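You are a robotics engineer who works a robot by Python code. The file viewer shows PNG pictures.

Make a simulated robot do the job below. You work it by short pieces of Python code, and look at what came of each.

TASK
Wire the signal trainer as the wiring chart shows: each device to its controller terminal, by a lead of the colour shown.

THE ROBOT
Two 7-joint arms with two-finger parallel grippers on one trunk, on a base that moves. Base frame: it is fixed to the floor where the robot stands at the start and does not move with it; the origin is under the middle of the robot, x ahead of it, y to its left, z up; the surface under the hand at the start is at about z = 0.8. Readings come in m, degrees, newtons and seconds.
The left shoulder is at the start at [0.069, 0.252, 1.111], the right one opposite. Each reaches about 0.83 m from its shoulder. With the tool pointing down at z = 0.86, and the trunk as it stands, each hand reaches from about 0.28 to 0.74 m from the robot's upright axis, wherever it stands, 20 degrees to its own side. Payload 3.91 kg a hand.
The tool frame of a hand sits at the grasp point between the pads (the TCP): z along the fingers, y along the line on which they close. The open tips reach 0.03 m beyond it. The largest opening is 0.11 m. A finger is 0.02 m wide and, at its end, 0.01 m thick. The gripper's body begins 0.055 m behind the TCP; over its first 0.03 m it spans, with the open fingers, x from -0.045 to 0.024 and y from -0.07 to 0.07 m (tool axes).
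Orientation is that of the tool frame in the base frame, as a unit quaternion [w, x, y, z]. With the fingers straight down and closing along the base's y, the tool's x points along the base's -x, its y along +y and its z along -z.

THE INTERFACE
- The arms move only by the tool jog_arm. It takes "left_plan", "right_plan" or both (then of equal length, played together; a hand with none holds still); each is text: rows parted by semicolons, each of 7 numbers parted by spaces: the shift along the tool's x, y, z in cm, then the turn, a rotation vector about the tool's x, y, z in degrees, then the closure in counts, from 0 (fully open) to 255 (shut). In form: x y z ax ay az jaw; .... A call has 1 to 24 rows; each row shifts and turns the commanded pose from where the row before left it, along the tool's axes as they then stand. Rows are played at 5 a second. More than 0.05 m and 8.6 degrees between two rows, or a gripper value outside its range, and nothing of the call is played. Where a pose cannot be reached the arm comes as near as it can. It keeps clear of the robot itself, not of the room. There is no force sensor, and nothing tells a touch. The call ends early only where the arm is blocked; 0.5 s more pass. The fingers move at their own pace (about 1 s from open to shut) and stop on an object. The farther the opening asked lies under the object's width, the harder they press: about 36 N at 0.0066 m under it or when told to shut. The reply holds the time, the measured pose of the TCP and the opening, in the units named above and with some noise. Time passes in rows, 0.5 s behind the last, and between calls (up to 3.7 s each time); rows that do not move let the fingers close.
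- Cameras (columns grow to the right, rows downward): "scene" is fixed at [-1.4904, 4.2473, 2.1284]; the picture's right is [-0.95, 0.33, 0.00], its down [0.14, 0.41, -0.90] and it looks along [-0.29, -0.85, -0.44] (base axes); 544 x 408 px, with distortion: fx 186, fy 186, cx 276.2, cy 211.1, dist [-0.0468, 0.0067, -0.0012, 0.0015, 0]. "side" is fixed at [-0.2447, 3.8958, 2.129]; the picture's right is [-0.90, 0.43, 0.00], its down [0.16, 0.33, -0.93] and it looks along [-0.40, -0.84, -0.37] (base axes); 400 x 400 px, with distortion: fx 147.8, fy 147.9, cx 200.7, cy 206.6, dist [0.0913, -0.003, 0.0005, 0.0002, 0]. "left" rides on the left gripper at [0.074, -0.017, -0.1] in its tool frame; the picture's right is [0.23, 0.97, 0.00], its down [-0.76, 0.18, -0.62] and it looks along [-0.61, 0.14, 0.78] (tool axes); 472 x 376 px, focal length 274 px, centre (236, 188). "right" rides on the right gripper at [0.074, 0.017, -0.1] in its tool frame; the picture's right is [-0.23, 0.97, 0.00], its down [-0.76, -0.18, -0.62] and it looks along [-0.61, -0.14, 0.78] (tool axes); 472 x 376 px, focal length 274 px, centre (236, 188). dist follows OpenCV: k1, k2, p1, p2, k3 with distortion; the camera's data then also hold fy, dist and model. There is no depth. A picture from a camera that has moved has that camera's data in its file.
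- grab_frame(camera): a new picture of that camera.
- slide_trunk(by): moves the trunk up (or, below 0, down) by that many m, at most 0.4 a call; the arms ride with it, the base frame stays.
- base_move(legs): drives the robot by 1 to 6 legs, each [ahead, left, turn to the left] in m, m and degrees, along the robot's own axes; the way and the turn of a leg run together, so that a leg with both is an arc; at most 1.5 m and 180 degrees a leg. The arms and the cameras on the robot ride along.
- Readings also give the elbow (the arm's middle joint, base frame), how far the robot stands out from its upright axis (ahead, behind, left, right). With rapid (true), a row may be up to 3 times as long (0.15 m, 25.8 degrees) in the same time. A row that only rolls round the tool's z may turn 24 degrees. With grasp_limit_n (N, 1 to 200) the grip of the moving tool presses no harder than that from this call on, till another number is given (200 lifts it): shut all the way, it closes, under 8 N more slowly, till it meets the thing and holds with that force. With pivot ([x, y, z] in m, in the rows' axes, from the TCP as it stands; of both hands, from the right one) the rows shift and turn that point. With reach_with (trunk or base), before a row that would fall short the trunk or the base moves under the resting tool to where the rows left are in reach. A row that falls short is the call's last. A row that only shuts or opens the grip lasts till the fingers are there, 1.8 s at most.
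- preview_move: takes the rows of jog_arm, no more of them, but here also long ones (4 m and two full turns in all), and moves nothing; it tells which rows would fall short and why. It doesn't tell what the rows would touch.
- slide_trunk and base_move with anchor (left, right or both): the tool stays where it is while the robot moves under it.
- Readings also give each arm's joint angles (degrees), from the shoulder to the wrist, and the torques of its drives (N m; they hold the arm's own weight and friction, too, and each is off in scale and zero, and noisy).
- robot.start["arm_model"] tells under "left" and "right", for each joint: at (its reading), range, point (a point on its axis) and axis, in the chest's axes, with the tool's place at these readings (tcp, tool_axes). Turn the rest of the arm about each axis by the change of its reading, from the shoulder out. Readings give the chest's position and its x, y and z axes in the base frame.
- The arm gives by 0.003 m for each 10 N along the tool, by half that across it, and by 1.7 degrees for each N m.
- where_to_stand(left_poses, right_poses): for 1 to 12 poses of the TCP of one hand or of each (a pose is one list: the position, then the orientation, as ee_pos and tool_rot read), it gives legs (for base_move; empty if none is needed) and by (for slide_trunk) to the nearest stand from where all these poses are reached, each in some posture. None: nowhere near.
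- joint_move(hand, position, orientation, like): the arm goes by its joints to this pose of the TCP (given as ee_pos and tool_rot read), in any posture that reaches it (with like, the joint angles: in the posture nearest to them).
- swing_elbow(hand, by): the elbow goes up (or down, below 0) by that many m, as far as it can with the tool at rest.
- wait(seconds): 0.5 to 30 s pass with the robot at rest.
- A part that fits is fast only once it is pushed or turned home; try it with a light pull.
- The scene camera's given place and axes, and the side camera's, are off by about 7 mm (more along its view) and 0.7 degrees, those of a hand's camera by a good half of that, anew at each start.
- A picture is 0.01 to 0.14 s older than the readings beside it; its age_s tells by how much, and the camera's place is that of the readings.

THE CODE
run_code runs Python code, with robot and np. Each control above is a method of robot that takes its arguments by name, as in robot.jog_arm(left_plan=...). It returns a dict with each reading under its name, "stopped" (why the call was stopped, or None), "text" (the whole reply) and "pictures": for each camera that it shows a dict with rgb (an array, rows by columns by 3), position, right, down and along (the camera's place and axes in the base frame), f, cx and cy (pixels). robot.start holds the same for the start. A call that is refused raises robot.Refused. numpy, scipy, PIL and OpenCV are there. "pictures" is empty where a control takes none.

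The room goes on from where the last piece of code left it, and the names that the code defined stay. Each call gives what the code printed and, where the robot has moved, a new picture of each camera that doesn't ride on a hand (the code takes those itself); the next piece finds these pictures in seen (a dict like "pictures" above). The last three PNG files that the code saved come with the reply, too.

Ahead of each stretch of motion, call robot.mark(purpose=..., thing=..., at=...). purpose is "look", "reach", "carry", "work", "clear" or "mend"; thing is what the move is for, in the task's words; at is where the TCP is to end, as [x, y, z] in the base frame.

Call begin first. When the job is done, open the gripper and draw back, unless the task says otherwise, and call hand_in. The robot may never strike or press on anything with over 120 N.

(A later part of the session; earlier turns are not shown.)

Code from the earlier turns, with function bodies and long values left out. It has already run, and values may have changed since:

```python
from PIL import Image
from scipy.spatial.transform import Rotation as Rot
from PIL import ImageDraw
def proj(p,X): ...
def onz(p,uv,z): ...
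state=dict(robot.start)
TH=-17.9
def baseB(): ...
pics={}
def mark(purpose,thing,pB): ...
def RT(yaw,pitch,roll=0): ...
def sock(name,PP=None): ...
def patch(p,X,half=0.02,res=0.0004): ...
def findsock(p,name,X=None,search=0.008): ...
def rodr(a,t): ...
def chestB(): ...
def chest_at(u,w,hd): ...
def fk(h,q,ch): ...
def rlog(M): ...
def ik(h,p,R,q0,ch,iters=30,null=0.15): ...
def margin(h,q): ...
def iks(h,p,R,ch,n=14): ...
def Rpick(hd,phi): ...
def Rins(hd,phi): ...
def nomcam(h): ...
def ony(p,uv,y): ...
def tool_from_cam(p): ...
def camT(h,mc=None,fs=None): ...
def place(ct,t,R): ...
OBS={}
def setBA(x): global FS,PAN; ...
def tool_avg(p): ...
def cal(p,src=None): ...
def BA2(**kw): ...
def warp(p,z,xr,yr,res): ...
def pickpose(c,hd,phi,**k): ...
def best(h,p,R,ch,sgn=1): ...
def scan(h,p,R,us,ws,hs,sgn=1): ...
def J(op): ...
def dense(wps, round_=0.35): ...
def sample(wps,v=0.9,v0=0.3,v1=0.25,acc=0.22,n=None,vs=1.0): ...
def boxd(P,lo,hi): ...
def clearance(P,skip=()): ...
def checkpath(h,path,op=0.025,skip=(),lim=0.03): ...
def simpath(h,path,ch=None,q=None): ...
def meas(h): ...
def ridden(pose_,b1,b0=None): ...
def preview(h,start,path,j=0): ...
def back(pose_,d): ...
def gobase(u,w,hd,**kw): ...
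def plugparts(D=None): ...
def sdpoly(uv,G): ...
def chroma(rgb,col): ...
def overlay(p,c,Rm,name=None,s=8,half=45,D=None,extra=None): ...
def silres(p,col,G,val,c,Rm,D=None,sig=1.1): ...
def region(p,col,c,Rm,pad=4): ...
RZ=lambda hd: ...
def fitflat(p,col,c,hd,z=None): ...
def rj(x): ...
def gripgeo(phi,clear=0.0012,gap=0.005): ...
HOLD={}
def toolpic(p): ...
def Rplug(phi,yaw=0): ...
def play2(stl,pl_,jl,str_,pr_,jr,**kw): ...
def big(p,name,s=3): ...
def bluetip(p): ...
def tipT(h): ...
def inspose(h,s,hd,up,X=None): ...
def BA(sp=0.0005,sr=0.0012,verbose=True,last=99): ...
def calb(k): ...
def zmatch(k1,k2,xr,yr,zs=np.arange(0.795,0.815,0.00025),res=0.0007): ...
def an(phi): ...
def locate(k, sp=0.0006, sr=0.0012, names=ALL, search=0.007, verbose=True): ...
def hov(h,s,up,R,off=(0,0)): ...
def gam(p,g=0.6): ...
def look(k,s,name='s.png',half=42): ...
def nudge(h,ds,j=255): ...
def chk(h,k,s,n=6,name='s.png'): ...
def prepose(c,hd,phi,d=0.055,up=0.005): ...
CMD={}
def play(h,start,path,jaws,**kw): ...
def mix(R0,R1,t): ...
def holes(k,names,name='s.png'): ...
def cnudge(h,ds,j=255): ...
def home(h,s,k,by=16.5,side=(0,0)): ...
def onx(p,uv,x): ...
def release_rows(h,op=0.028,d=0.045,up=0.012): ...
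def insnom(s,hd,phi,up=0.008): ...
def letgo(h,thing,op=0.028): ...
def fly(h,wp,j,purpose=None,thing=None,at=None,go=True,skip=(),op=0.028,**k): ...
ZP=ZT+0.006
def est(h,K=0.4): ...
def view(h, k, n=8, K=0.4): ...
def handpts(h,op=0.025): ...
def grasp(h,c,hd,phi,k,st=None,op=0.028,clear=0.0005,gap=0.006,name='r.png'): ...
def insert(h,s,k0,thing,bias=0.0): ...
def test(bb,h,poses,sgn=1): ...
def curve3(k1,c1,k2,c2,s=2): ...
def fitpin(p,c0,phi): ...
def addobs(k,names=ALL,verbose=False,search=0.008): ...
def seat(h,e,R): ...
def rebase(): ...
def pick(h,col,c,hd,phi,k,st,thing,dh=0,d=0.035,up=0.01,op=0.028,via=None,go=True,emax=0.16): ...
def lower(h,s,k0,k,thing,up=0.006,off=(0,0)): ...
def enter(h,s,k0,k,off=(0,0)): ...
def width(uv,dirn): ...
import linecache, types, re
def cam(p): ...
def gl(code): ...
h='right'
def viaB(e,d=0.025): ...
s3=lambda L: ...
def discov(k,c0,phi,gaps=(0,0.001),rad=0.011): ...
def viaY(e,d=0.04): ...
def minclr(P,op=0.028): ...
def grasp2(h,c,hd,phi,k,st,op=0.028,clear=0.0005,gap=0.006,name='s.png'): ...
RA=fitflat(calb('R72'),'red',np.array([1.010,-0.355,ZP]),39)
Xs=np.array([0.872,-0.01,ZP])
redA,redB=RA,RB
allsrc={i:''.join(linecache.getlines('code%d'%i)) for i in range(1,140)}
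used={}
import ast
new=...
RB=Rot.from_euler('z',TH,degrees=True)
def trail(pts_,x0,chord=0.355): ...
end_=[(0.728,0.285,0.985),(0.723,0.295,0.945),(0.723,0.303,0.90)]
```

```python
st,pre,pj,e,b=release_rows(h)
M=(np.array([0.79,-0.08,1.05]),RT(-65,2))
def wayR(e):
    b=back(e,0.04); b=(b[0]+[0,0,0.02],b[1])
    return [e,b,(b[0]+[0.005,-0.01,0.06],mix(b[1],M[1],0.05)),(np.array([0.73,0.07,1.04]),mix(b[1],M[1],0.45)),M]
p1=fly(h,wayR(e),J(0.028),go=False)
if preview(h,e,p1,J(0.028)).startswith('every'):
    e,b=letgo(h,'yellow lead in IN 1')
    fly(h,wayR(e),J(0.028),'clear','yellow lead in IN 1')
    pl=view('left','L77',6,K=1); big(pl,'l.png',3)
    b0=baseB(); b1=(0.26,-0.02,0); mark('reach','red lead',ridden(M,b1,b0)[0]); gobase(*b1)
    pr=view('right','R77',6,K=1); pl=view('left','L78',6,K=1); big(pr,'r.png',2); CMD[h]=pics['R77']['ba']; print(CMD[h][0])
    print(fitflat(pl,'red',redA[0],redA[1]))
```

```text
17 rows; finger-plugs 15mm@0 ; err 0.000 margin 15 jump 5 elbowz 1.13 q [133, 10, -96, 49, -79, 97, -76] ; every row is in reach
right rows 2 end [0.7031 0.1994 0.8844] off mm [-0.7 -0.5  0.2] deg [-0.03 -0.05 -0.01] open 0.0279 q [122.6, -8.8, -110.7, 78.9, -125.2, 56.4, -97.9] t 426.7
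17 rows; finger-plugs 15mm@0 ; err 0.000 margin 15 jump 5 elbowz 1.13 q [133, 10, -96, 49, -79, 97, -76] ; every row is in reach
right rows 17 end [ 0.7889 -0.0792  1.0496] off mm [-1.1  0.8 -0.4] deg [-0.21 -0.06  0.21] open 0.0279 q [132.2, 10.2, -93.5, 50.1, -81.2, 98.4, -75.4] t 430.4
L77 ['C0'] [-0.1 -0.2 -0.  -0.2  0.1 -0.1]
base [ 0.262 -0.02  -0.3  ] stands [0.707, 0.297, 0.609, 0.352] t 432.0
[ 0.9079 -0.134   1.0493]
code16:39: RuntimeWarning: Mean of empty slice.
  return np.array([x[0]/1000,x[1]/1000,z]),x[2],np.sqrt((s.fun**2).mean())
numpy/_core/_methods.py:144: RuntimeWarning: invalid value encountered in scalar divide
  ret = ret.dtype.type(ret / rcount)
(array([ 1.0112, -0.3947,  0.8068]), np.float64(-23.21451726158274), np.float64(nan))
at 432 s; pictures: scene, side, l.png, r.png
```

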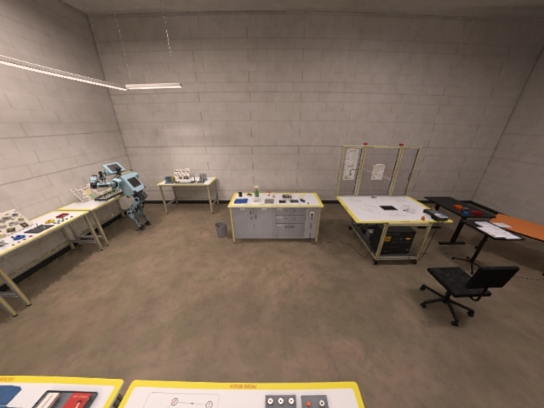

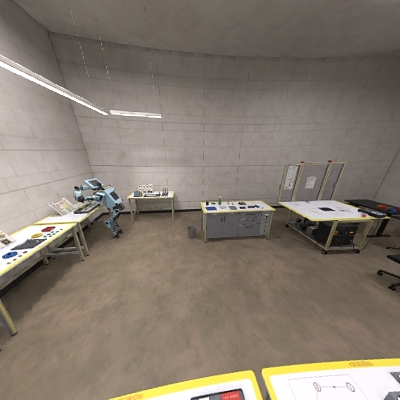

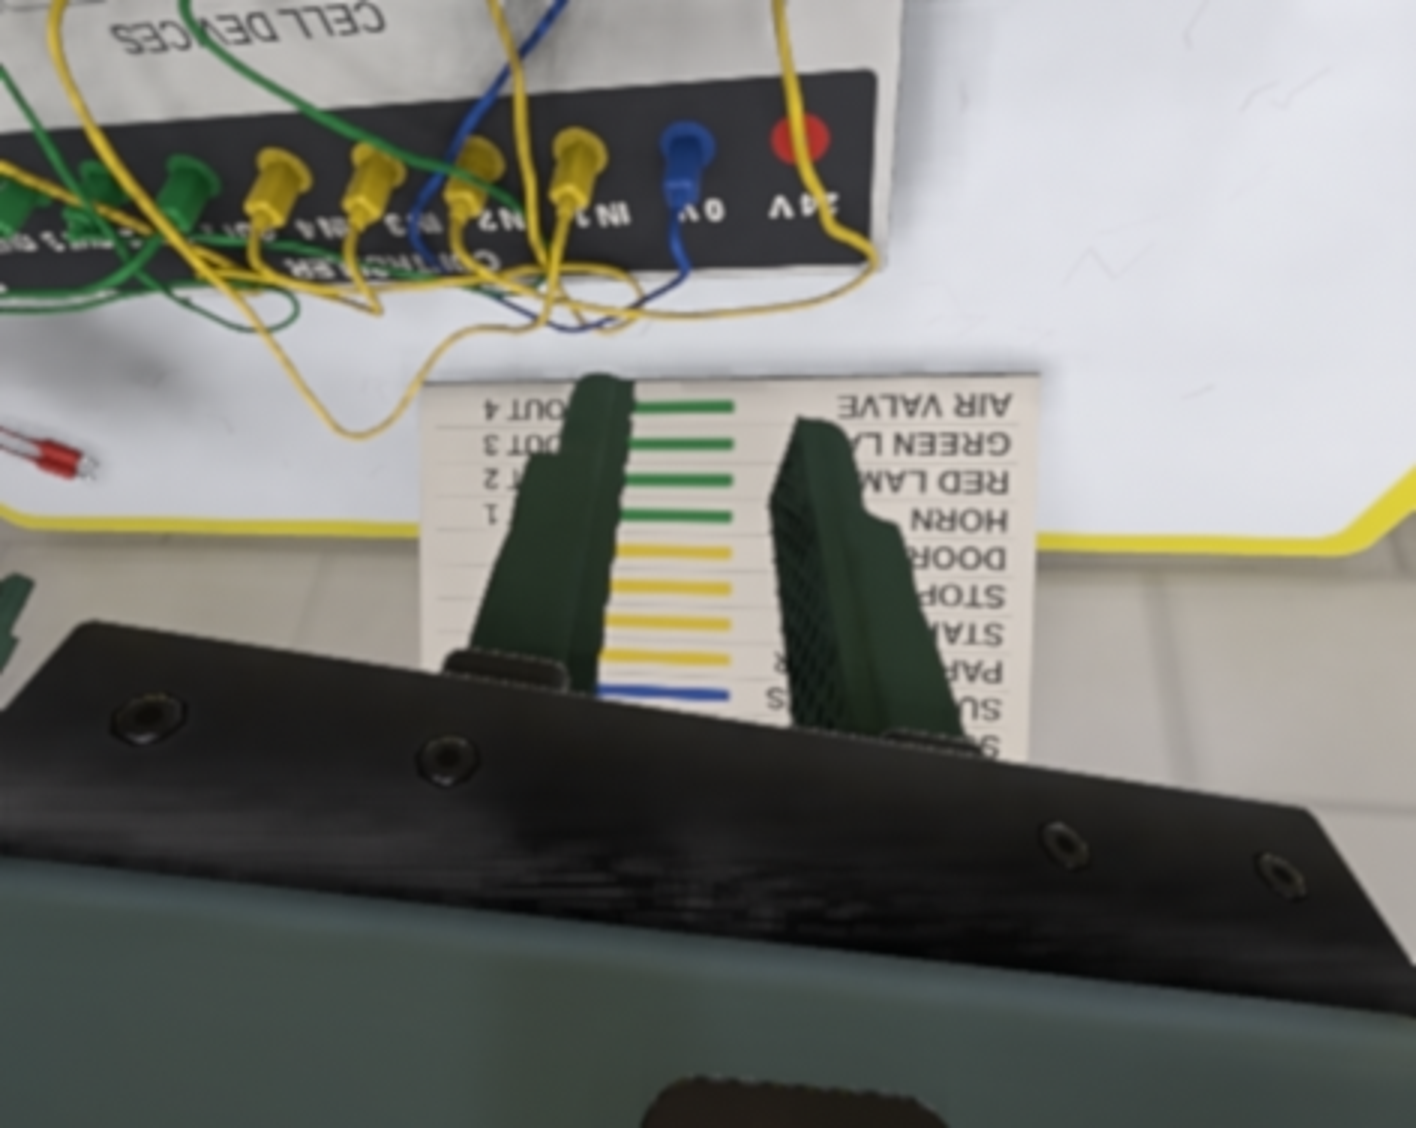

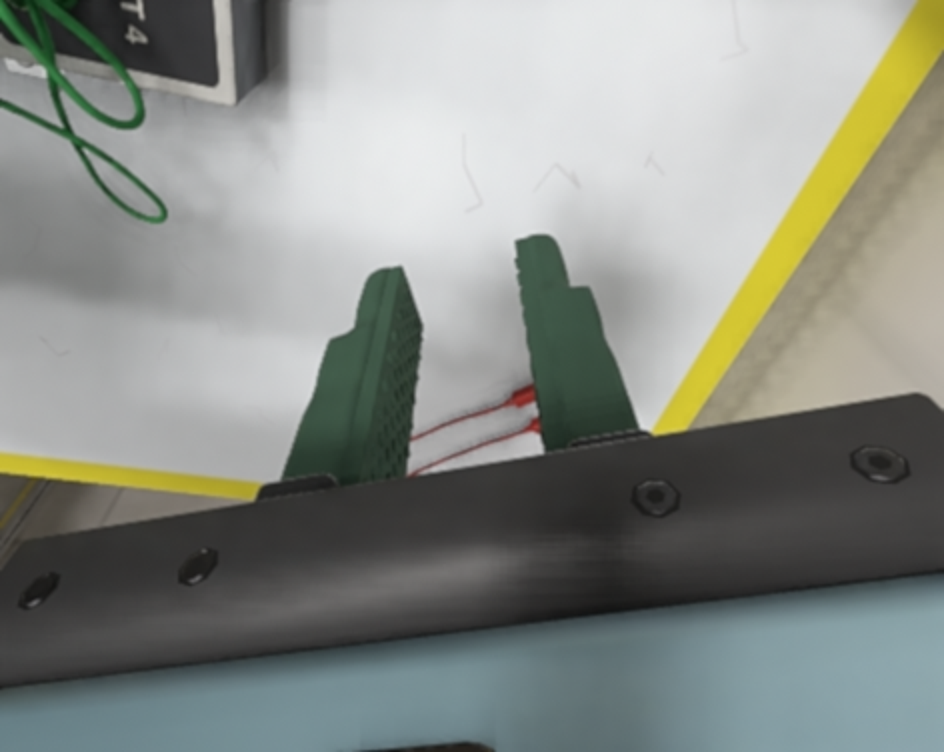

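```python
big(pics['L78'],'l.png',3)
yl=[(55,20),(75,90),(130,185),(210,270),(270,345),(320,410),(355,437),(395,415),(440,350),(480,328),(535,325),(555,270)]
p77=calb('L77'); p78=calb('L78')
im_=Image.open('l.png'); d_=ImageDraw.Draw(im_)
for uv in yl[3:11]:
    seg=[tuple((proj(p78,onz(p77,np.array(uv)/3-1/3,z))+0.5)*3) for z in(0.81,0.84,0.87,0.9,0.93)]
    d_.line(seg,fill=(255,0,255)); [d_.ellipse([x-2,y-2,x+2,y+2],fill=(0,0,255)) for x,y in seg]
im_.save('l.png')
```

```text
at 432 s; pictures: l.png
```

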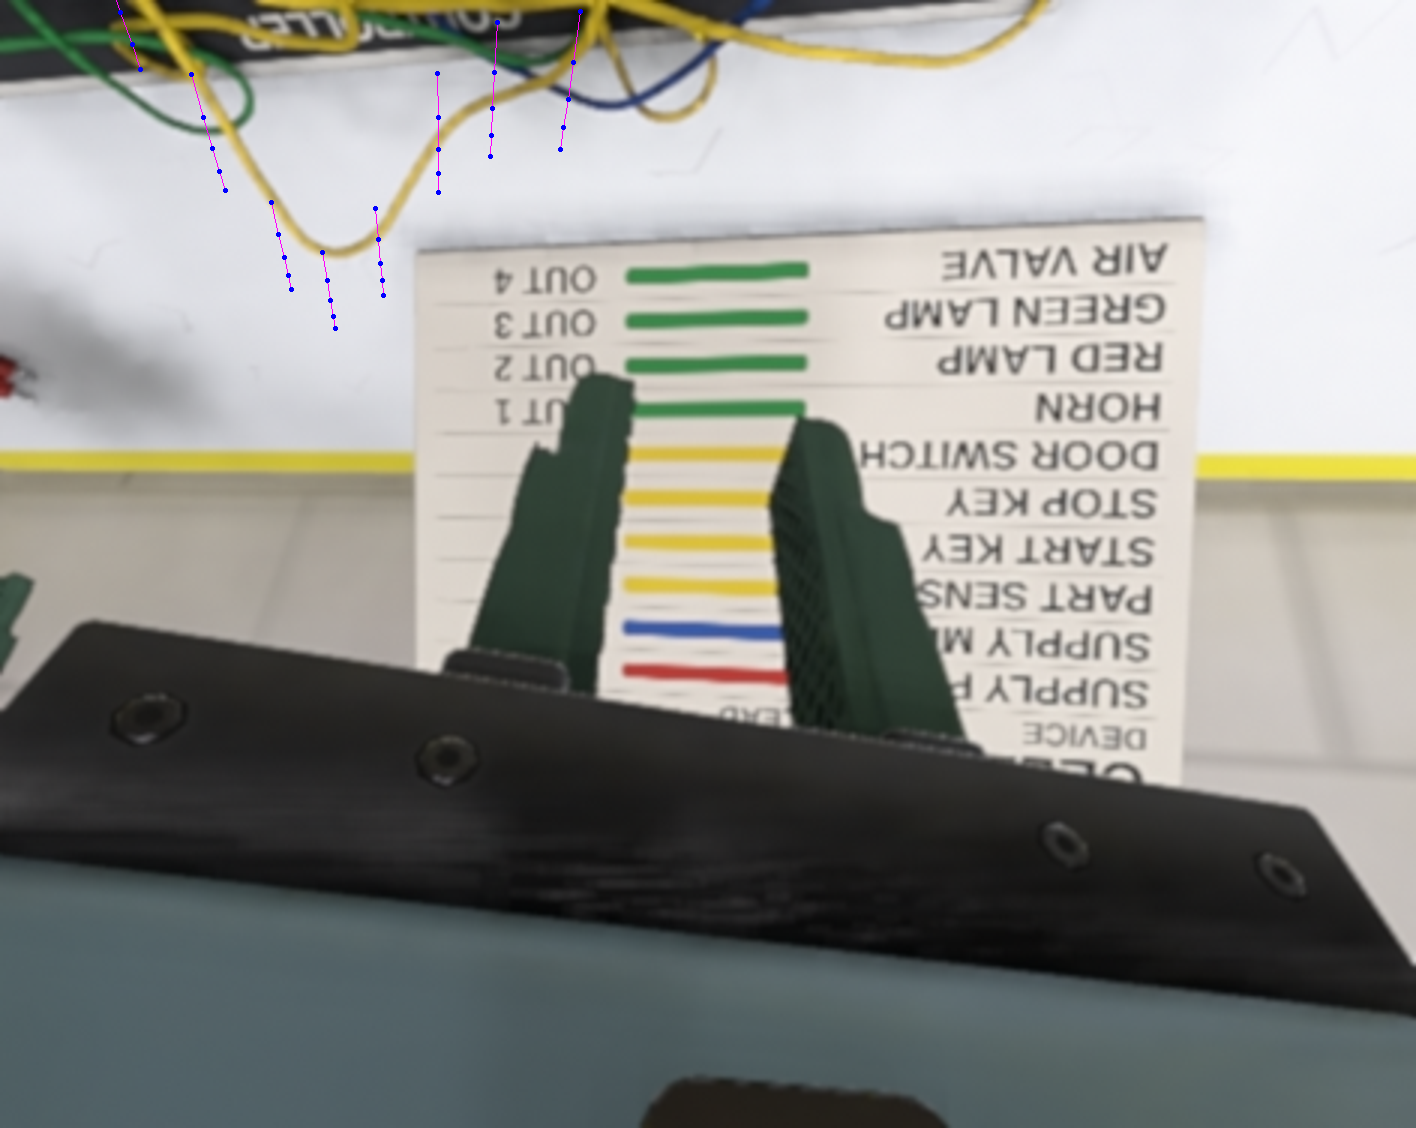

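```python
print([onz(p77,np.array(uv)/3-1/3,z).round(3) for uv,z in[((270,345),0.93),((355,437),0.93),((440,350),0.885),((535,325),0.885)]])
cR=np.array([1.008,-0.356,ZP]); hR=40; st=CMD[h]; phi=36
via=[(np.array([0.935,-0.28,1.01]),RT(-115,-28))]
PG=prepose(cR,hR,phi,0.035,0.01)
p1=fly(h,[st]+via+[(PG[0]+[0,0,0.045],PG[1]),PG,pickpose(cR,hR,phi)],J(0.028),go=False)
if preview(h,st,p1,J(0.028)).startswith('every'):
    c2,hd2=pick(h,'red',cR,hR,phi,'R79',st,'red lead',via=via)
    big(pics['R79'],'l.png',2)
```

```text
[array([0.748, 0.072, 0.93 ]), array([0.817, 0.074, 0.93 ]), array([0.804, 0.115, 0.885]), array([0.788, 0.173, 0.885])]
17 rows; finger-bench 1mm@15, body-bench 22mm@15 ; err 0.000 margin 18 jump 8 elbowz 1.01 q [94, 42, -73, 50, -58, 39, -60] ; every row is in reach
18 rows;  ; err 0.000 margin 18 jump 7 elbowz 1.03 q [95, 50, -75, 60, -60, 38, -55] ; every row is in reach
right rows 18 end [ 0.9707 -0.3868  0.8588] off mm [0.3 0.8 0.9] deg [-0.18  0.09 -0.03] open 0.0279 q [94.4, 49.4, -73.4, 59.7, -60.8, 38.6, -54.2] t 436.1
plug [ 1.0095 -0.3562  0.8068] 42.63830810759897 0.1030893489969268
finger-bench 1mm@4
right rows 7 end [ 0.9919 -0.3702  0.8267] off mm [-1.5  0.8  0.1] deg [-0.01 -0.06 -0.12] open 0.0119 q [93.4, 41.0, -69.7, 47.0, -58.3, 42.8, -63.9] t 437.8
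by readings a 22.43 n -19.92 y 1.50; nominal a 21.85 n -19.82
pin fit: shift [1.02 0.13] rms 0.23 a 23.16 n -19.57 y 0.13
at 438 s; pictures: scene, side, s.png, l.png
```

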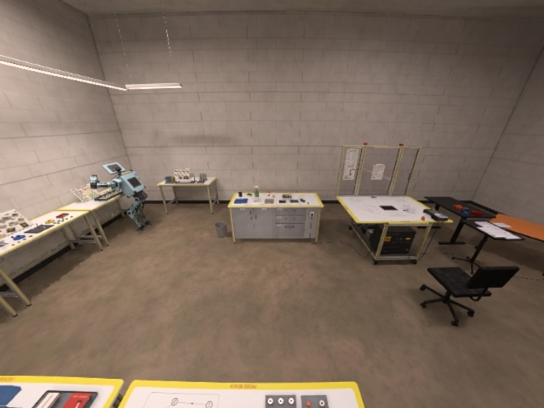

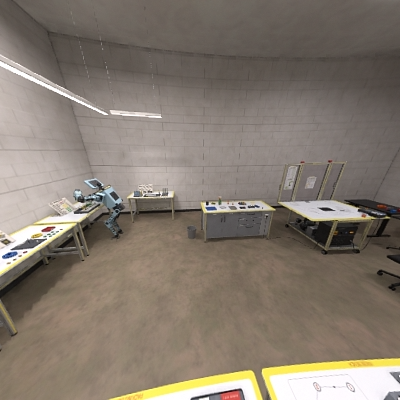

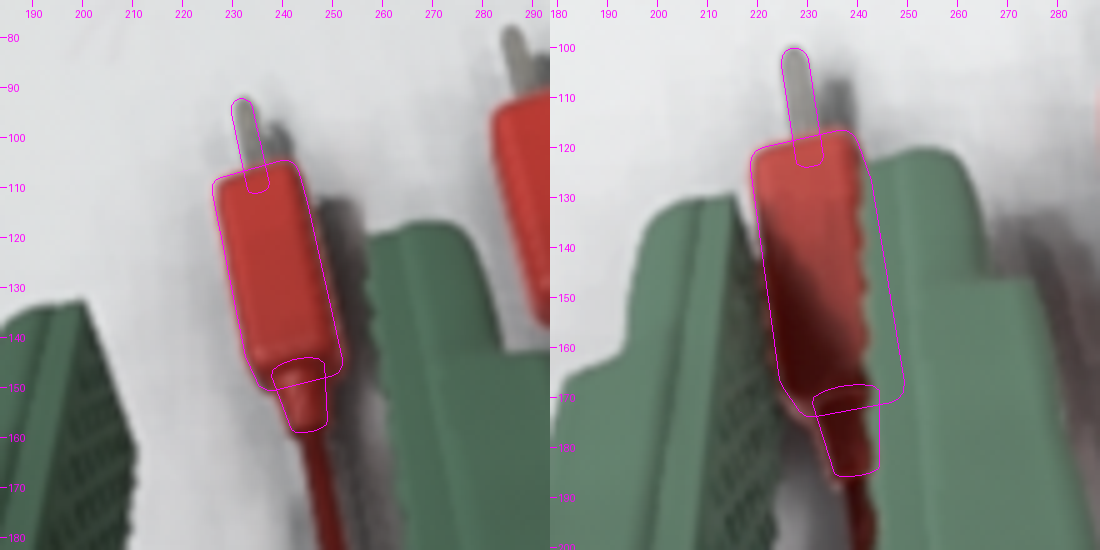

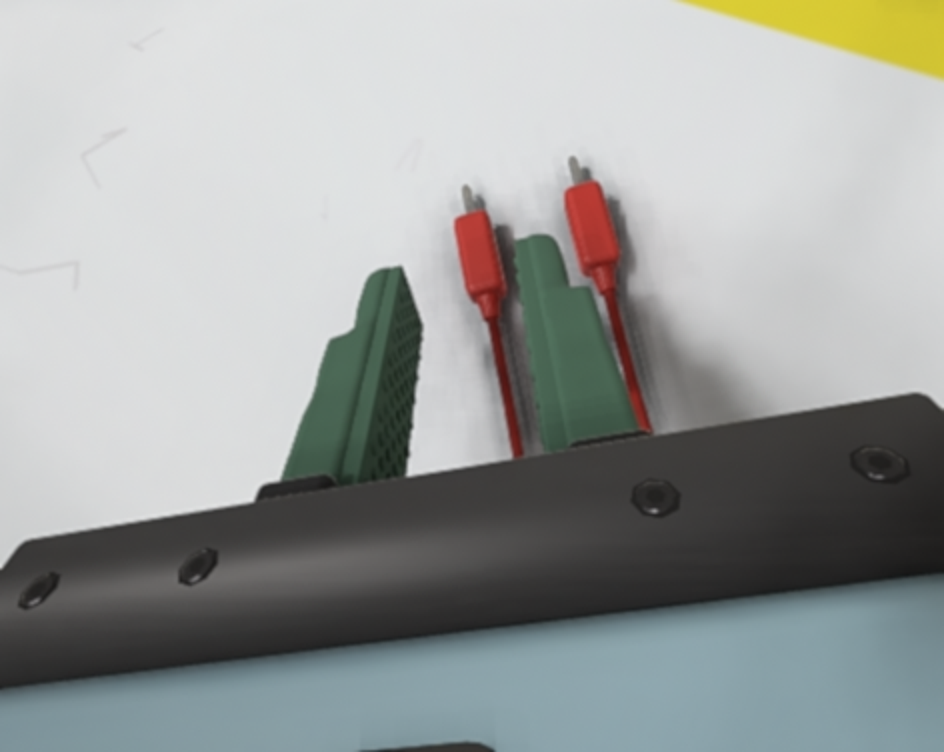

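```python
st=est(h); M=(np.array([0.922,-0.165,1.02]),Rins(10,32))
wp=[st,(st[0]+[0,0,0.03],st[1]),(np.array([0.965,-0.35,0.94]),mix(st[1],RT(-110,-28),0.25)),(np.array([0.935,-0.29,1.02]),RT(-105,-25)),(np.array([0.922,-0.22,1.035]),RT(-45,10)),M]
p2=fly(h,wp,255,go=False,op=0.012)
if preview(h,st,p2,255).startswith('every'):
    fly(h,wp,255,'carry','red lead to 24 V',op=0.012,v0=0.2,v1=0.2,acc=0.2)
    b0=baseB(); b1=(0.17,0.2,0); mark('carry','red lead to 24 V',ridden(M,b1,b0)[0]); gobase(*b1)
    pr=view('right','R80',6,K=1); pl=view('left','L80',6,K=1); big(pr,'r.png',2); big(pl,'l.png',3); CMD[h]=pics['R80']['ba']; print(CMD[h][0],state['right_opening'])
```

```text
26 rows;  ; err 0.000 margin 22 jump 8 elbowz 1.01 q [131, 31, -95, 87, -104, 70, -130] ; every row is in reach
27 rows; finger-bench 30mm@0 ; err 0.000 margin 22 jump 8 elbowz 1.01 q [130, 31, -95, 87, -104, 70, -130] ; every row is in reach
right rows 27 end [ 0.9209 -0.165   1.0206] off mm [-1.1  0.   0.6] deg [-0.14 -0.12  0.08] open 0.0119 q [129.8, 31.5, -94.7, 87.4, -104.7, 69.6, -130.4] t 443.9
base [0.17  0.198 0.   ] stands [0.687, 0.299, 0.61, 0.469] t 446.8
L80 ['C0'] [ 0.3  0.4 -0.   0.4 -0.3  0.4]
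[0.8288 0.0552 1.021 ] 0.0119
at 447 s; pictures: scene, side, r.png, l.png
```

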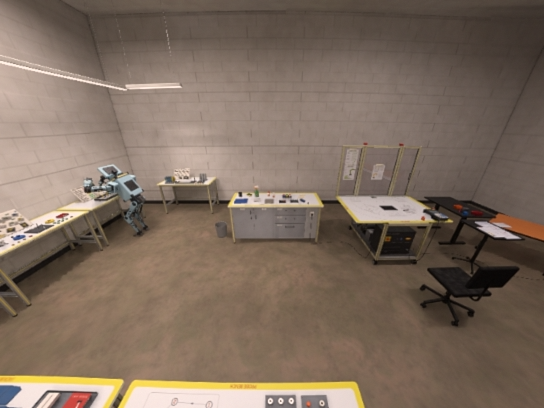

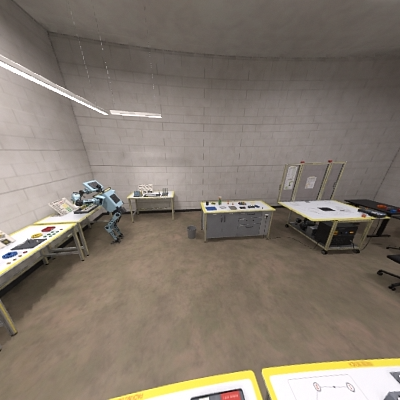

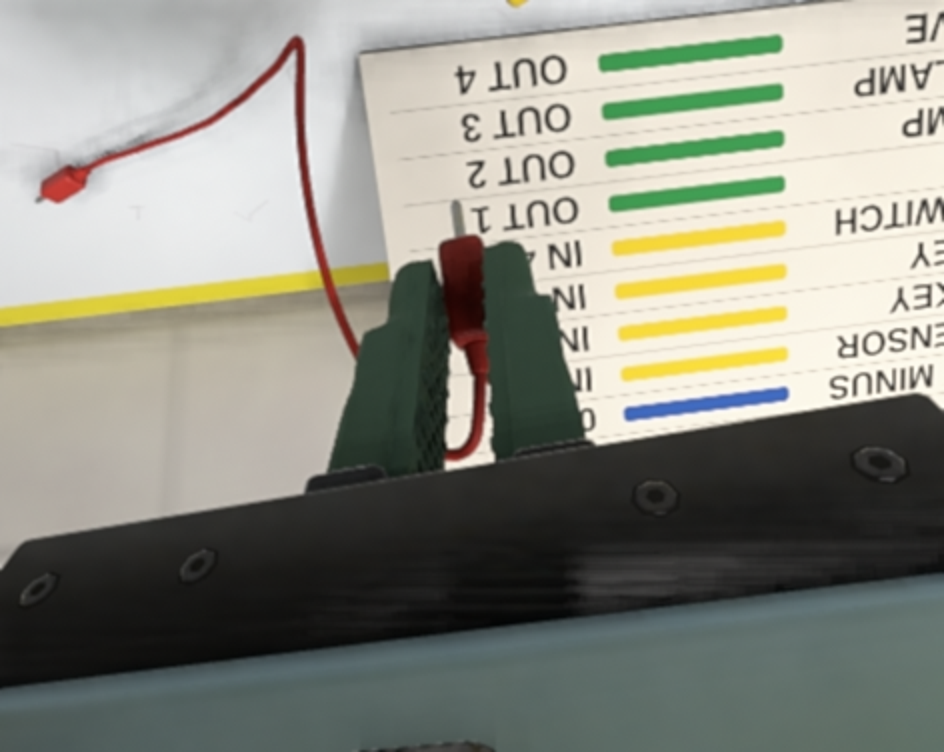

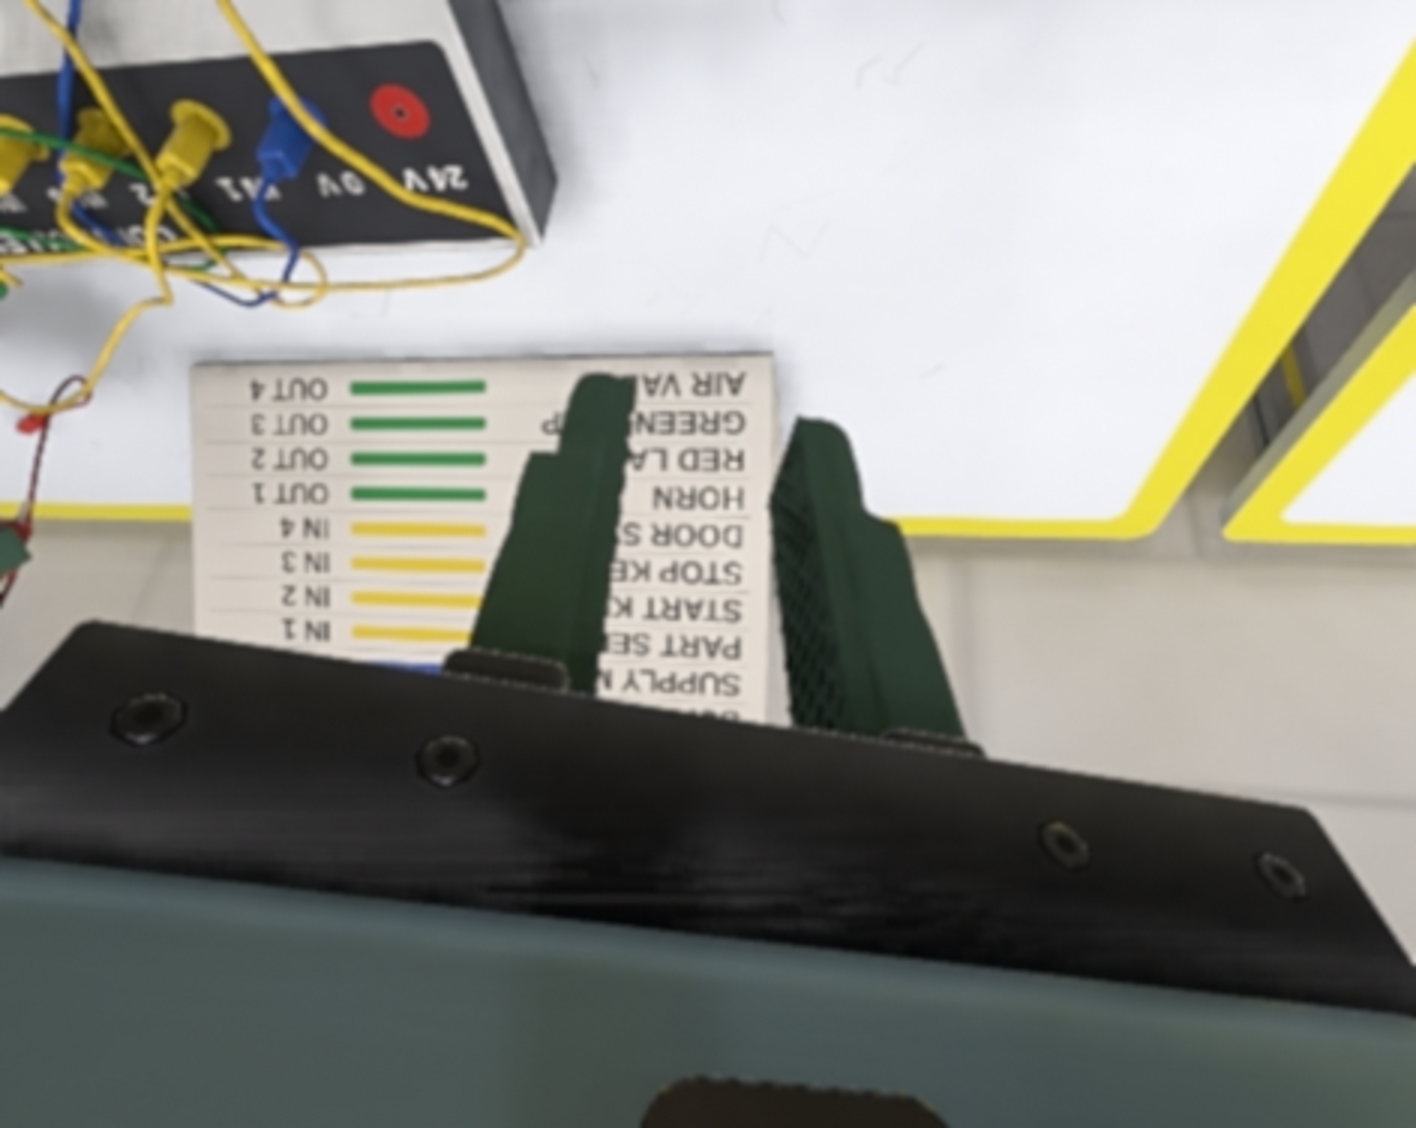

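```python
x0=onz(pr,(31,92),ZP); tr=fitflat(pr,'red',x0,-65); print(x0,tr)
t,R=CMD[h]; cone=t+R.apply(HOLD[h]['c0']-HOLD[h]['a']*0.022); rear=tr[0]-0.022*np.array([np.cos(np.radians(tr[1])),np.sin(np.radians(tr[1])),0]); chd=np.linalg.norm(cone-rear); print(cone,rear,chd)
print(curve3('R80',[(130,150),(210,120),(260,80),(297,40),(302,120),(312,220),(335,310),(355,352)],'L80',s3([(45,415),(58,390),(75,377),(86,385),(80,400),(50,425),(38,465),(25,525)])))
H=hov(h,'C0',0.035,Rins(25,36),(-0.002,-0.008))
for mid in ([(0.835,0.22,1.0)],[(0.82,0.2,1.0)],[(0.80,0.2,1.0)],[(0.78,0.2,1.0)]):
    print(mid,[trail([cone]+mid+[(0.735,0.285,0.985),(0.721,0.295,0.935),(0.723,0.303,0.90)],tr[0],c_) for c_ in(chd,0.355)])
```

```text
[ 0.9937 -0.178   0.8068] (array([ 0.994 , -0.1778,  0.8068]), np.float64(-63.985190876646314), np.float64(0.11619743044196455))
[0.848  0.0588 1.0185] [ 0.9844 -0.158   0.8068] 0.33228321744209177
[[ 0.952 -0.109  0.828  0.149  0.031]
 [ 0.927 -0.054  0.84   0.08   0.032]
 [ 0.902 -0.019  0.847  0.084  0.027]
 [ 0.874  0.006  0.861  0.234  0.006]
 [ 0.875  0.007  0.901  0.227  0.003]
 [ 0.884  0.007  0.939  0.08   0.001]
 [ 0.891  0.012  0.973  6.873  0.005]
 [ 0.894  0.018  0.989 15.725  0.007]]
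[(0.835, 0.22, 1.0)] [(array([0.895, 0.028]), -58), (array([0.907, 0.004]), -58)]
[(0.82, 0.2, 1.0)] [(array([0.889, 0.025]), -59), (array([0.902, 0.001]), -59)]
[(0.8, 0.2, 1.0)] [(array([0.885, 0.022]), -60), (array([ 0.898, -0.001]), -60)]
[(0.78, 0.2, 1.0)] [(array([0.881, 0.02 ]), -61), (array([ 0.894, -0.003]), -61)]
at 447 s; pictures: none, as the robot has not moved
```

```python
st=CMD[h]; Rh=Rins(25,36)
def atcone(x,R): return np.array(x)-R.apply(HOLD[h]['c0']-HOLD[h]['a']*0.022),R
H=hov(h,'C0',0.03,Rh,(-0.001,-0.009))
wp=[st,atcone((0.795,0.195,1.003),mix(st[1],Rh,0.7)),atcone((0.735,0.28,0.985),Rh),(H[0]+[0,0,0.025],Rh),H]
I=inspose(h,'C0',25,-0.026)
p2=fly(h,wp+[I],255,go=False,op=0.012)
if preview(h,st,p2,255).startswith('every'):
    fly(h,wp,255,'carry','red lead to 24 V',op=0.012,v=0.55,v0=0.2,v1=0.1,acc=0.12)
    t,R,e=chk(h,'R81','C0'); big(pics['R81'],'r.png',3)
    pl=view('left','L81',6,K=1); big(pl,'l.png',3)
```

```text
11 rows; finger-plugs 10mm@9, finger-panel -5mm@9, body-plugs 18mm@9, cam-plugs 23mm@9 ; err 0.000 margin 28 jump 5 elbowz 1.10 q [118, 5, -104, 94, -128, 64, -103] ; every row is in reach
15 rows; finger-plugs 20mm@13 ; err 0.000 margin 30 jump 3 elbowz 1.13 q [123, 7, -100, 97, -122, 67, -105] ; every row is in reach
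right rows 15 end [0.7058 0.2855 0.9295] off mm [ 1.2  0.2 -1.7] deg [-0.24  0.13 -0.  ] open 0.0119 q [122.7, 7.4, -99.4, 97.3, -122.0, 67.7, -106.0] t 450.1
R81 ['C0'] tip - hole mm [ 0.66 -9.24 28.8 ] axis [-0.002  -0.0043 -1.    ]
L81 ['C0'] [ 0.3  0.3  0.   0.3 -0.4  0.4]
at 450 s; pictures: scene, side, s.png, r.png, l.png
```

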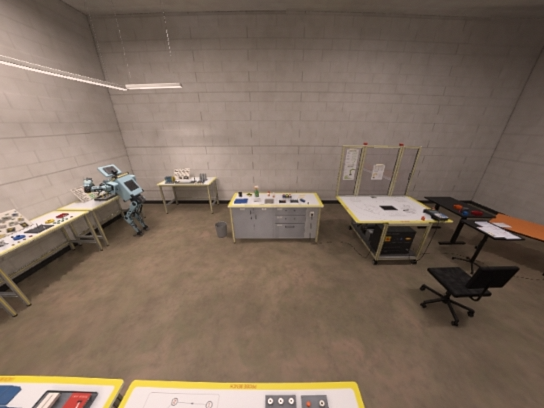

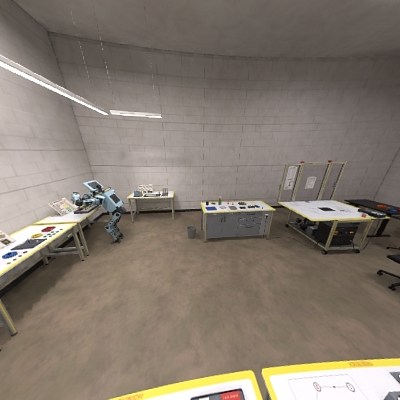

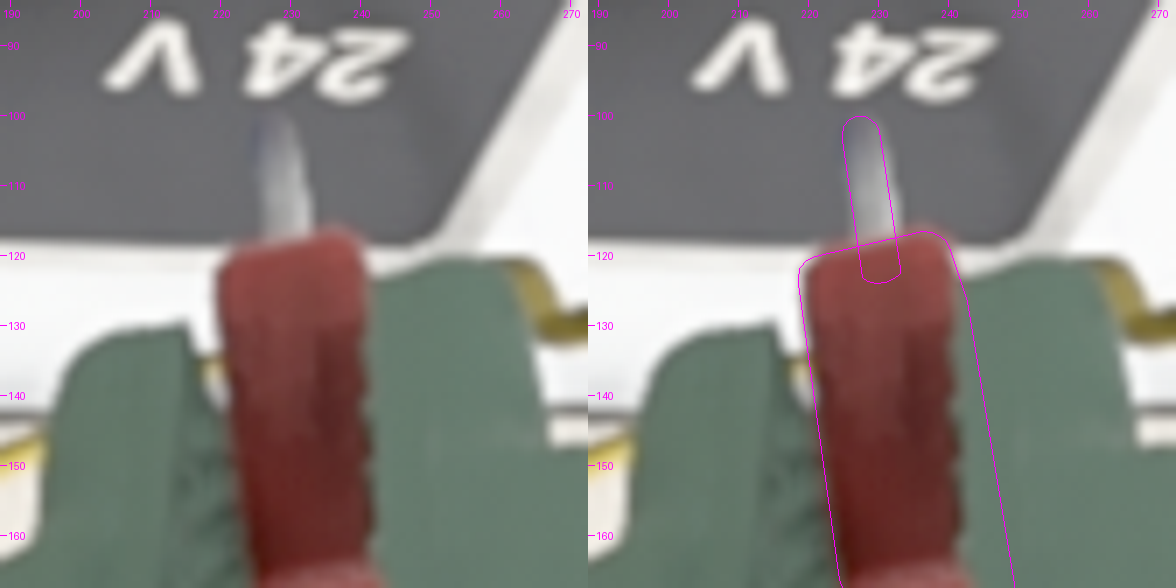

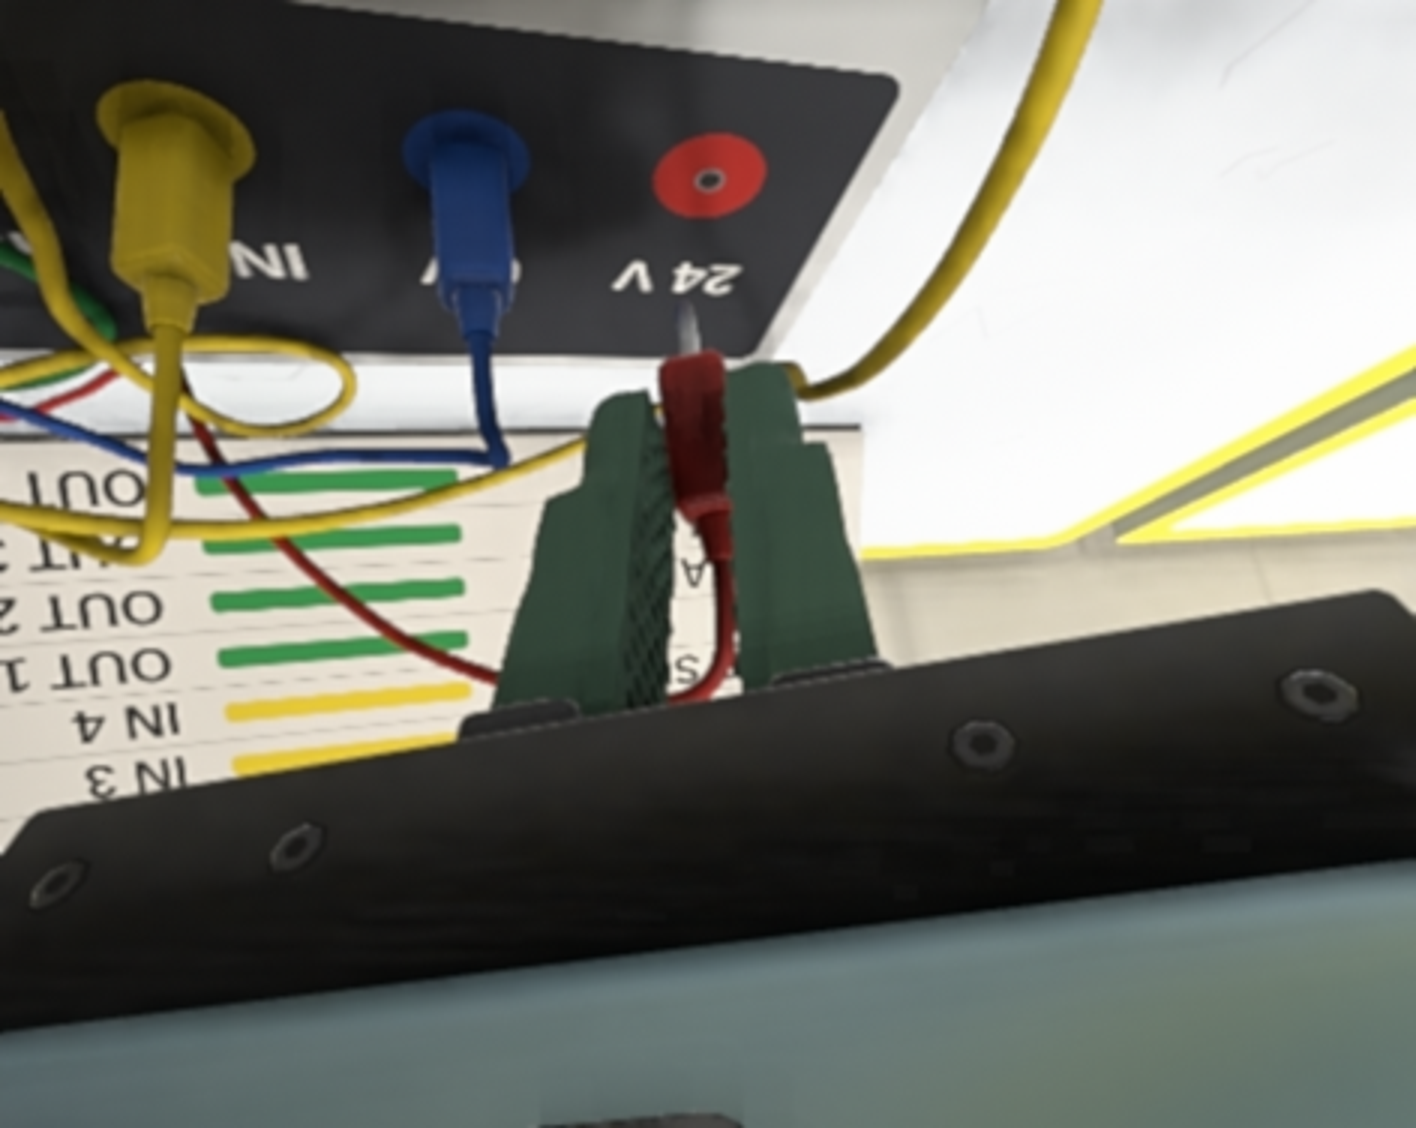

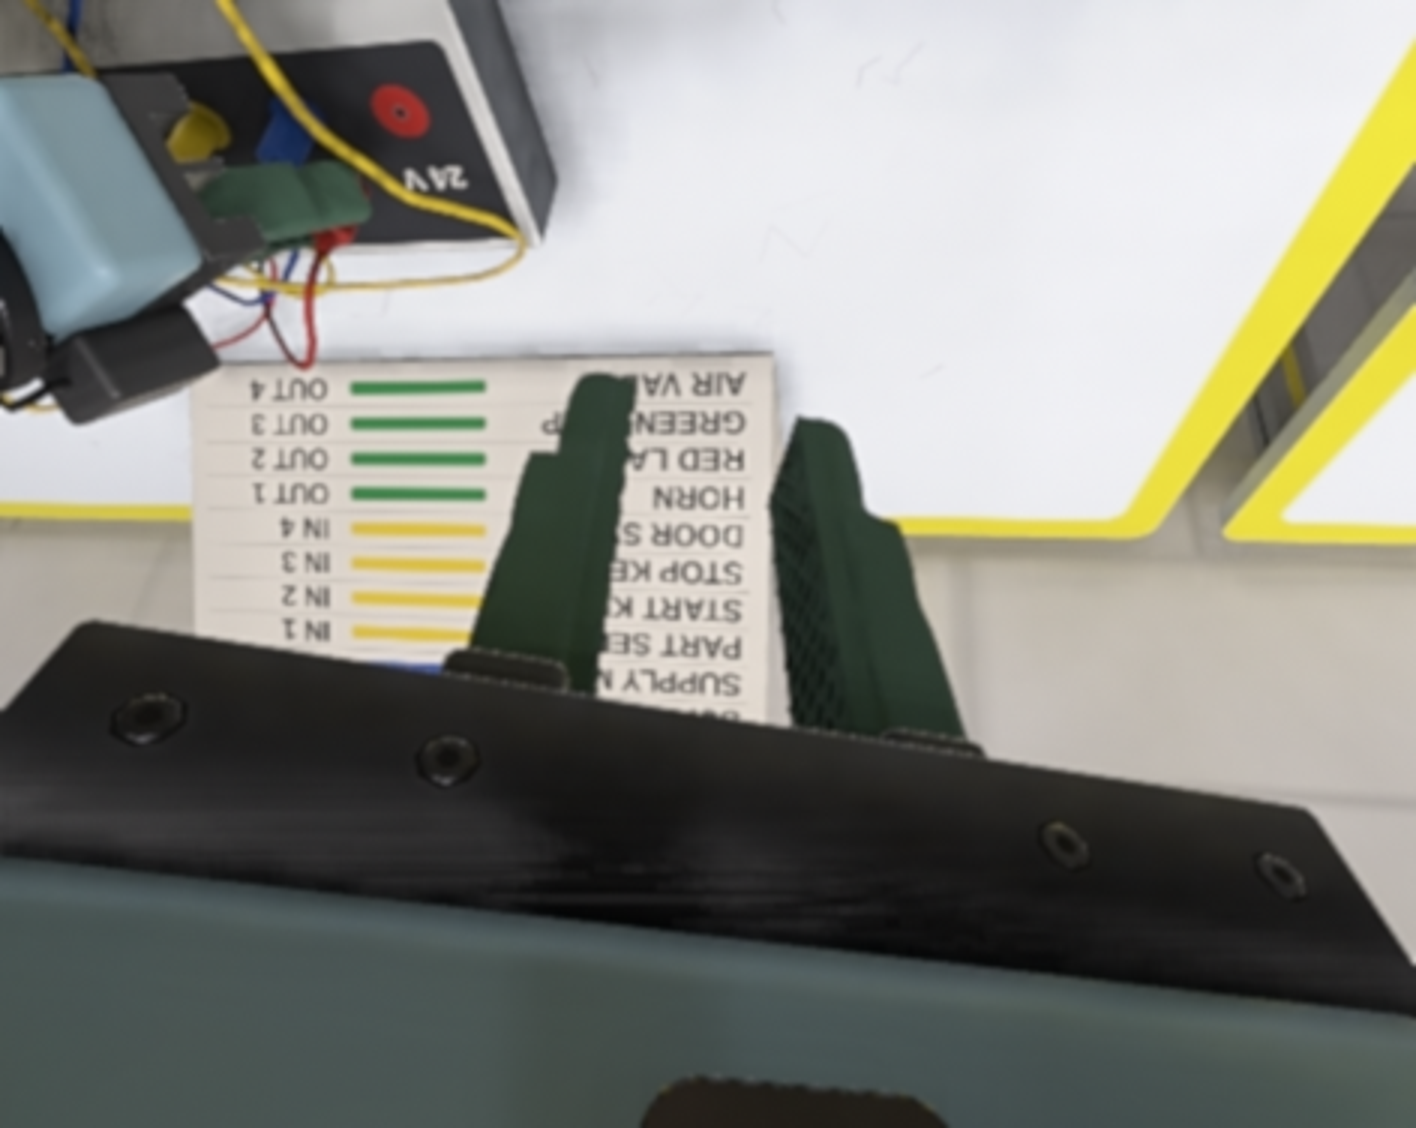

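```python
HOLD[h]['c0']=HOLD[h]['c0']+np.array([0,0.0002,0])
e=lower('right','C0','R81','R82','red lead to 24 V',up=0.009,off=(0,-0.0005))
if np.linalg.norm(e[:2])<3 and e[2]>5 and 'C0' in OBS['R82']:
    e=insert('right','C0','R82','red lead into 24 V'); big(pics['R82b'],'r.png',3)
    pl=view('left','L82',6,K=1); big(pl,'l.png',3)
```

```text
right rows 3 end [0.7046 0.2945 0.9111] off mm [-1.2  0.6  0.8] deg [-0.01 -0.02  0.15] open 0.0119 q [120.8, 5.6, -100.6, 95.5, -124.1, 66.8, -105.0] t 451.2
R82 ['C0'] tip - hole mm [-0.55 -0.42 10.43] axis [-0.0015 -0.0046 -1.    ]
right rows 5 end [0.7051 0.2954 0.8969] off mm [-0.7  1.   0.6] deg [ 0.21 -0.3  -0.04] open 0.0119 q [119.3, 5.4, -101.7, 95.1, -126.3, 65.8, -104.0] t 452.6
R82a ['C0'] tip - hole mm [-0.25  0.03 -4.4 ] axis [ 0.0037 -0.001  -1.    ]
right rows 4 end [0.7037 0.2944 0.8873] off mm [-2.2  0.  11.1] deg [ 0.59 -1.17 -0.01] open 0.0119 q [118.2, 5.4, -102.5, 95.0, -128.5, 65.2, -103.0] t 453.5
R82b ['C0'] tip - hole mm [ -0.56   0.06 -12.76] axis [ 0.0189  0.0057 -0.9998]
seat depth 12.98 (home is about 13.4)
at 454 s; pictures: scene, side, s.png, r.png, l.png
```

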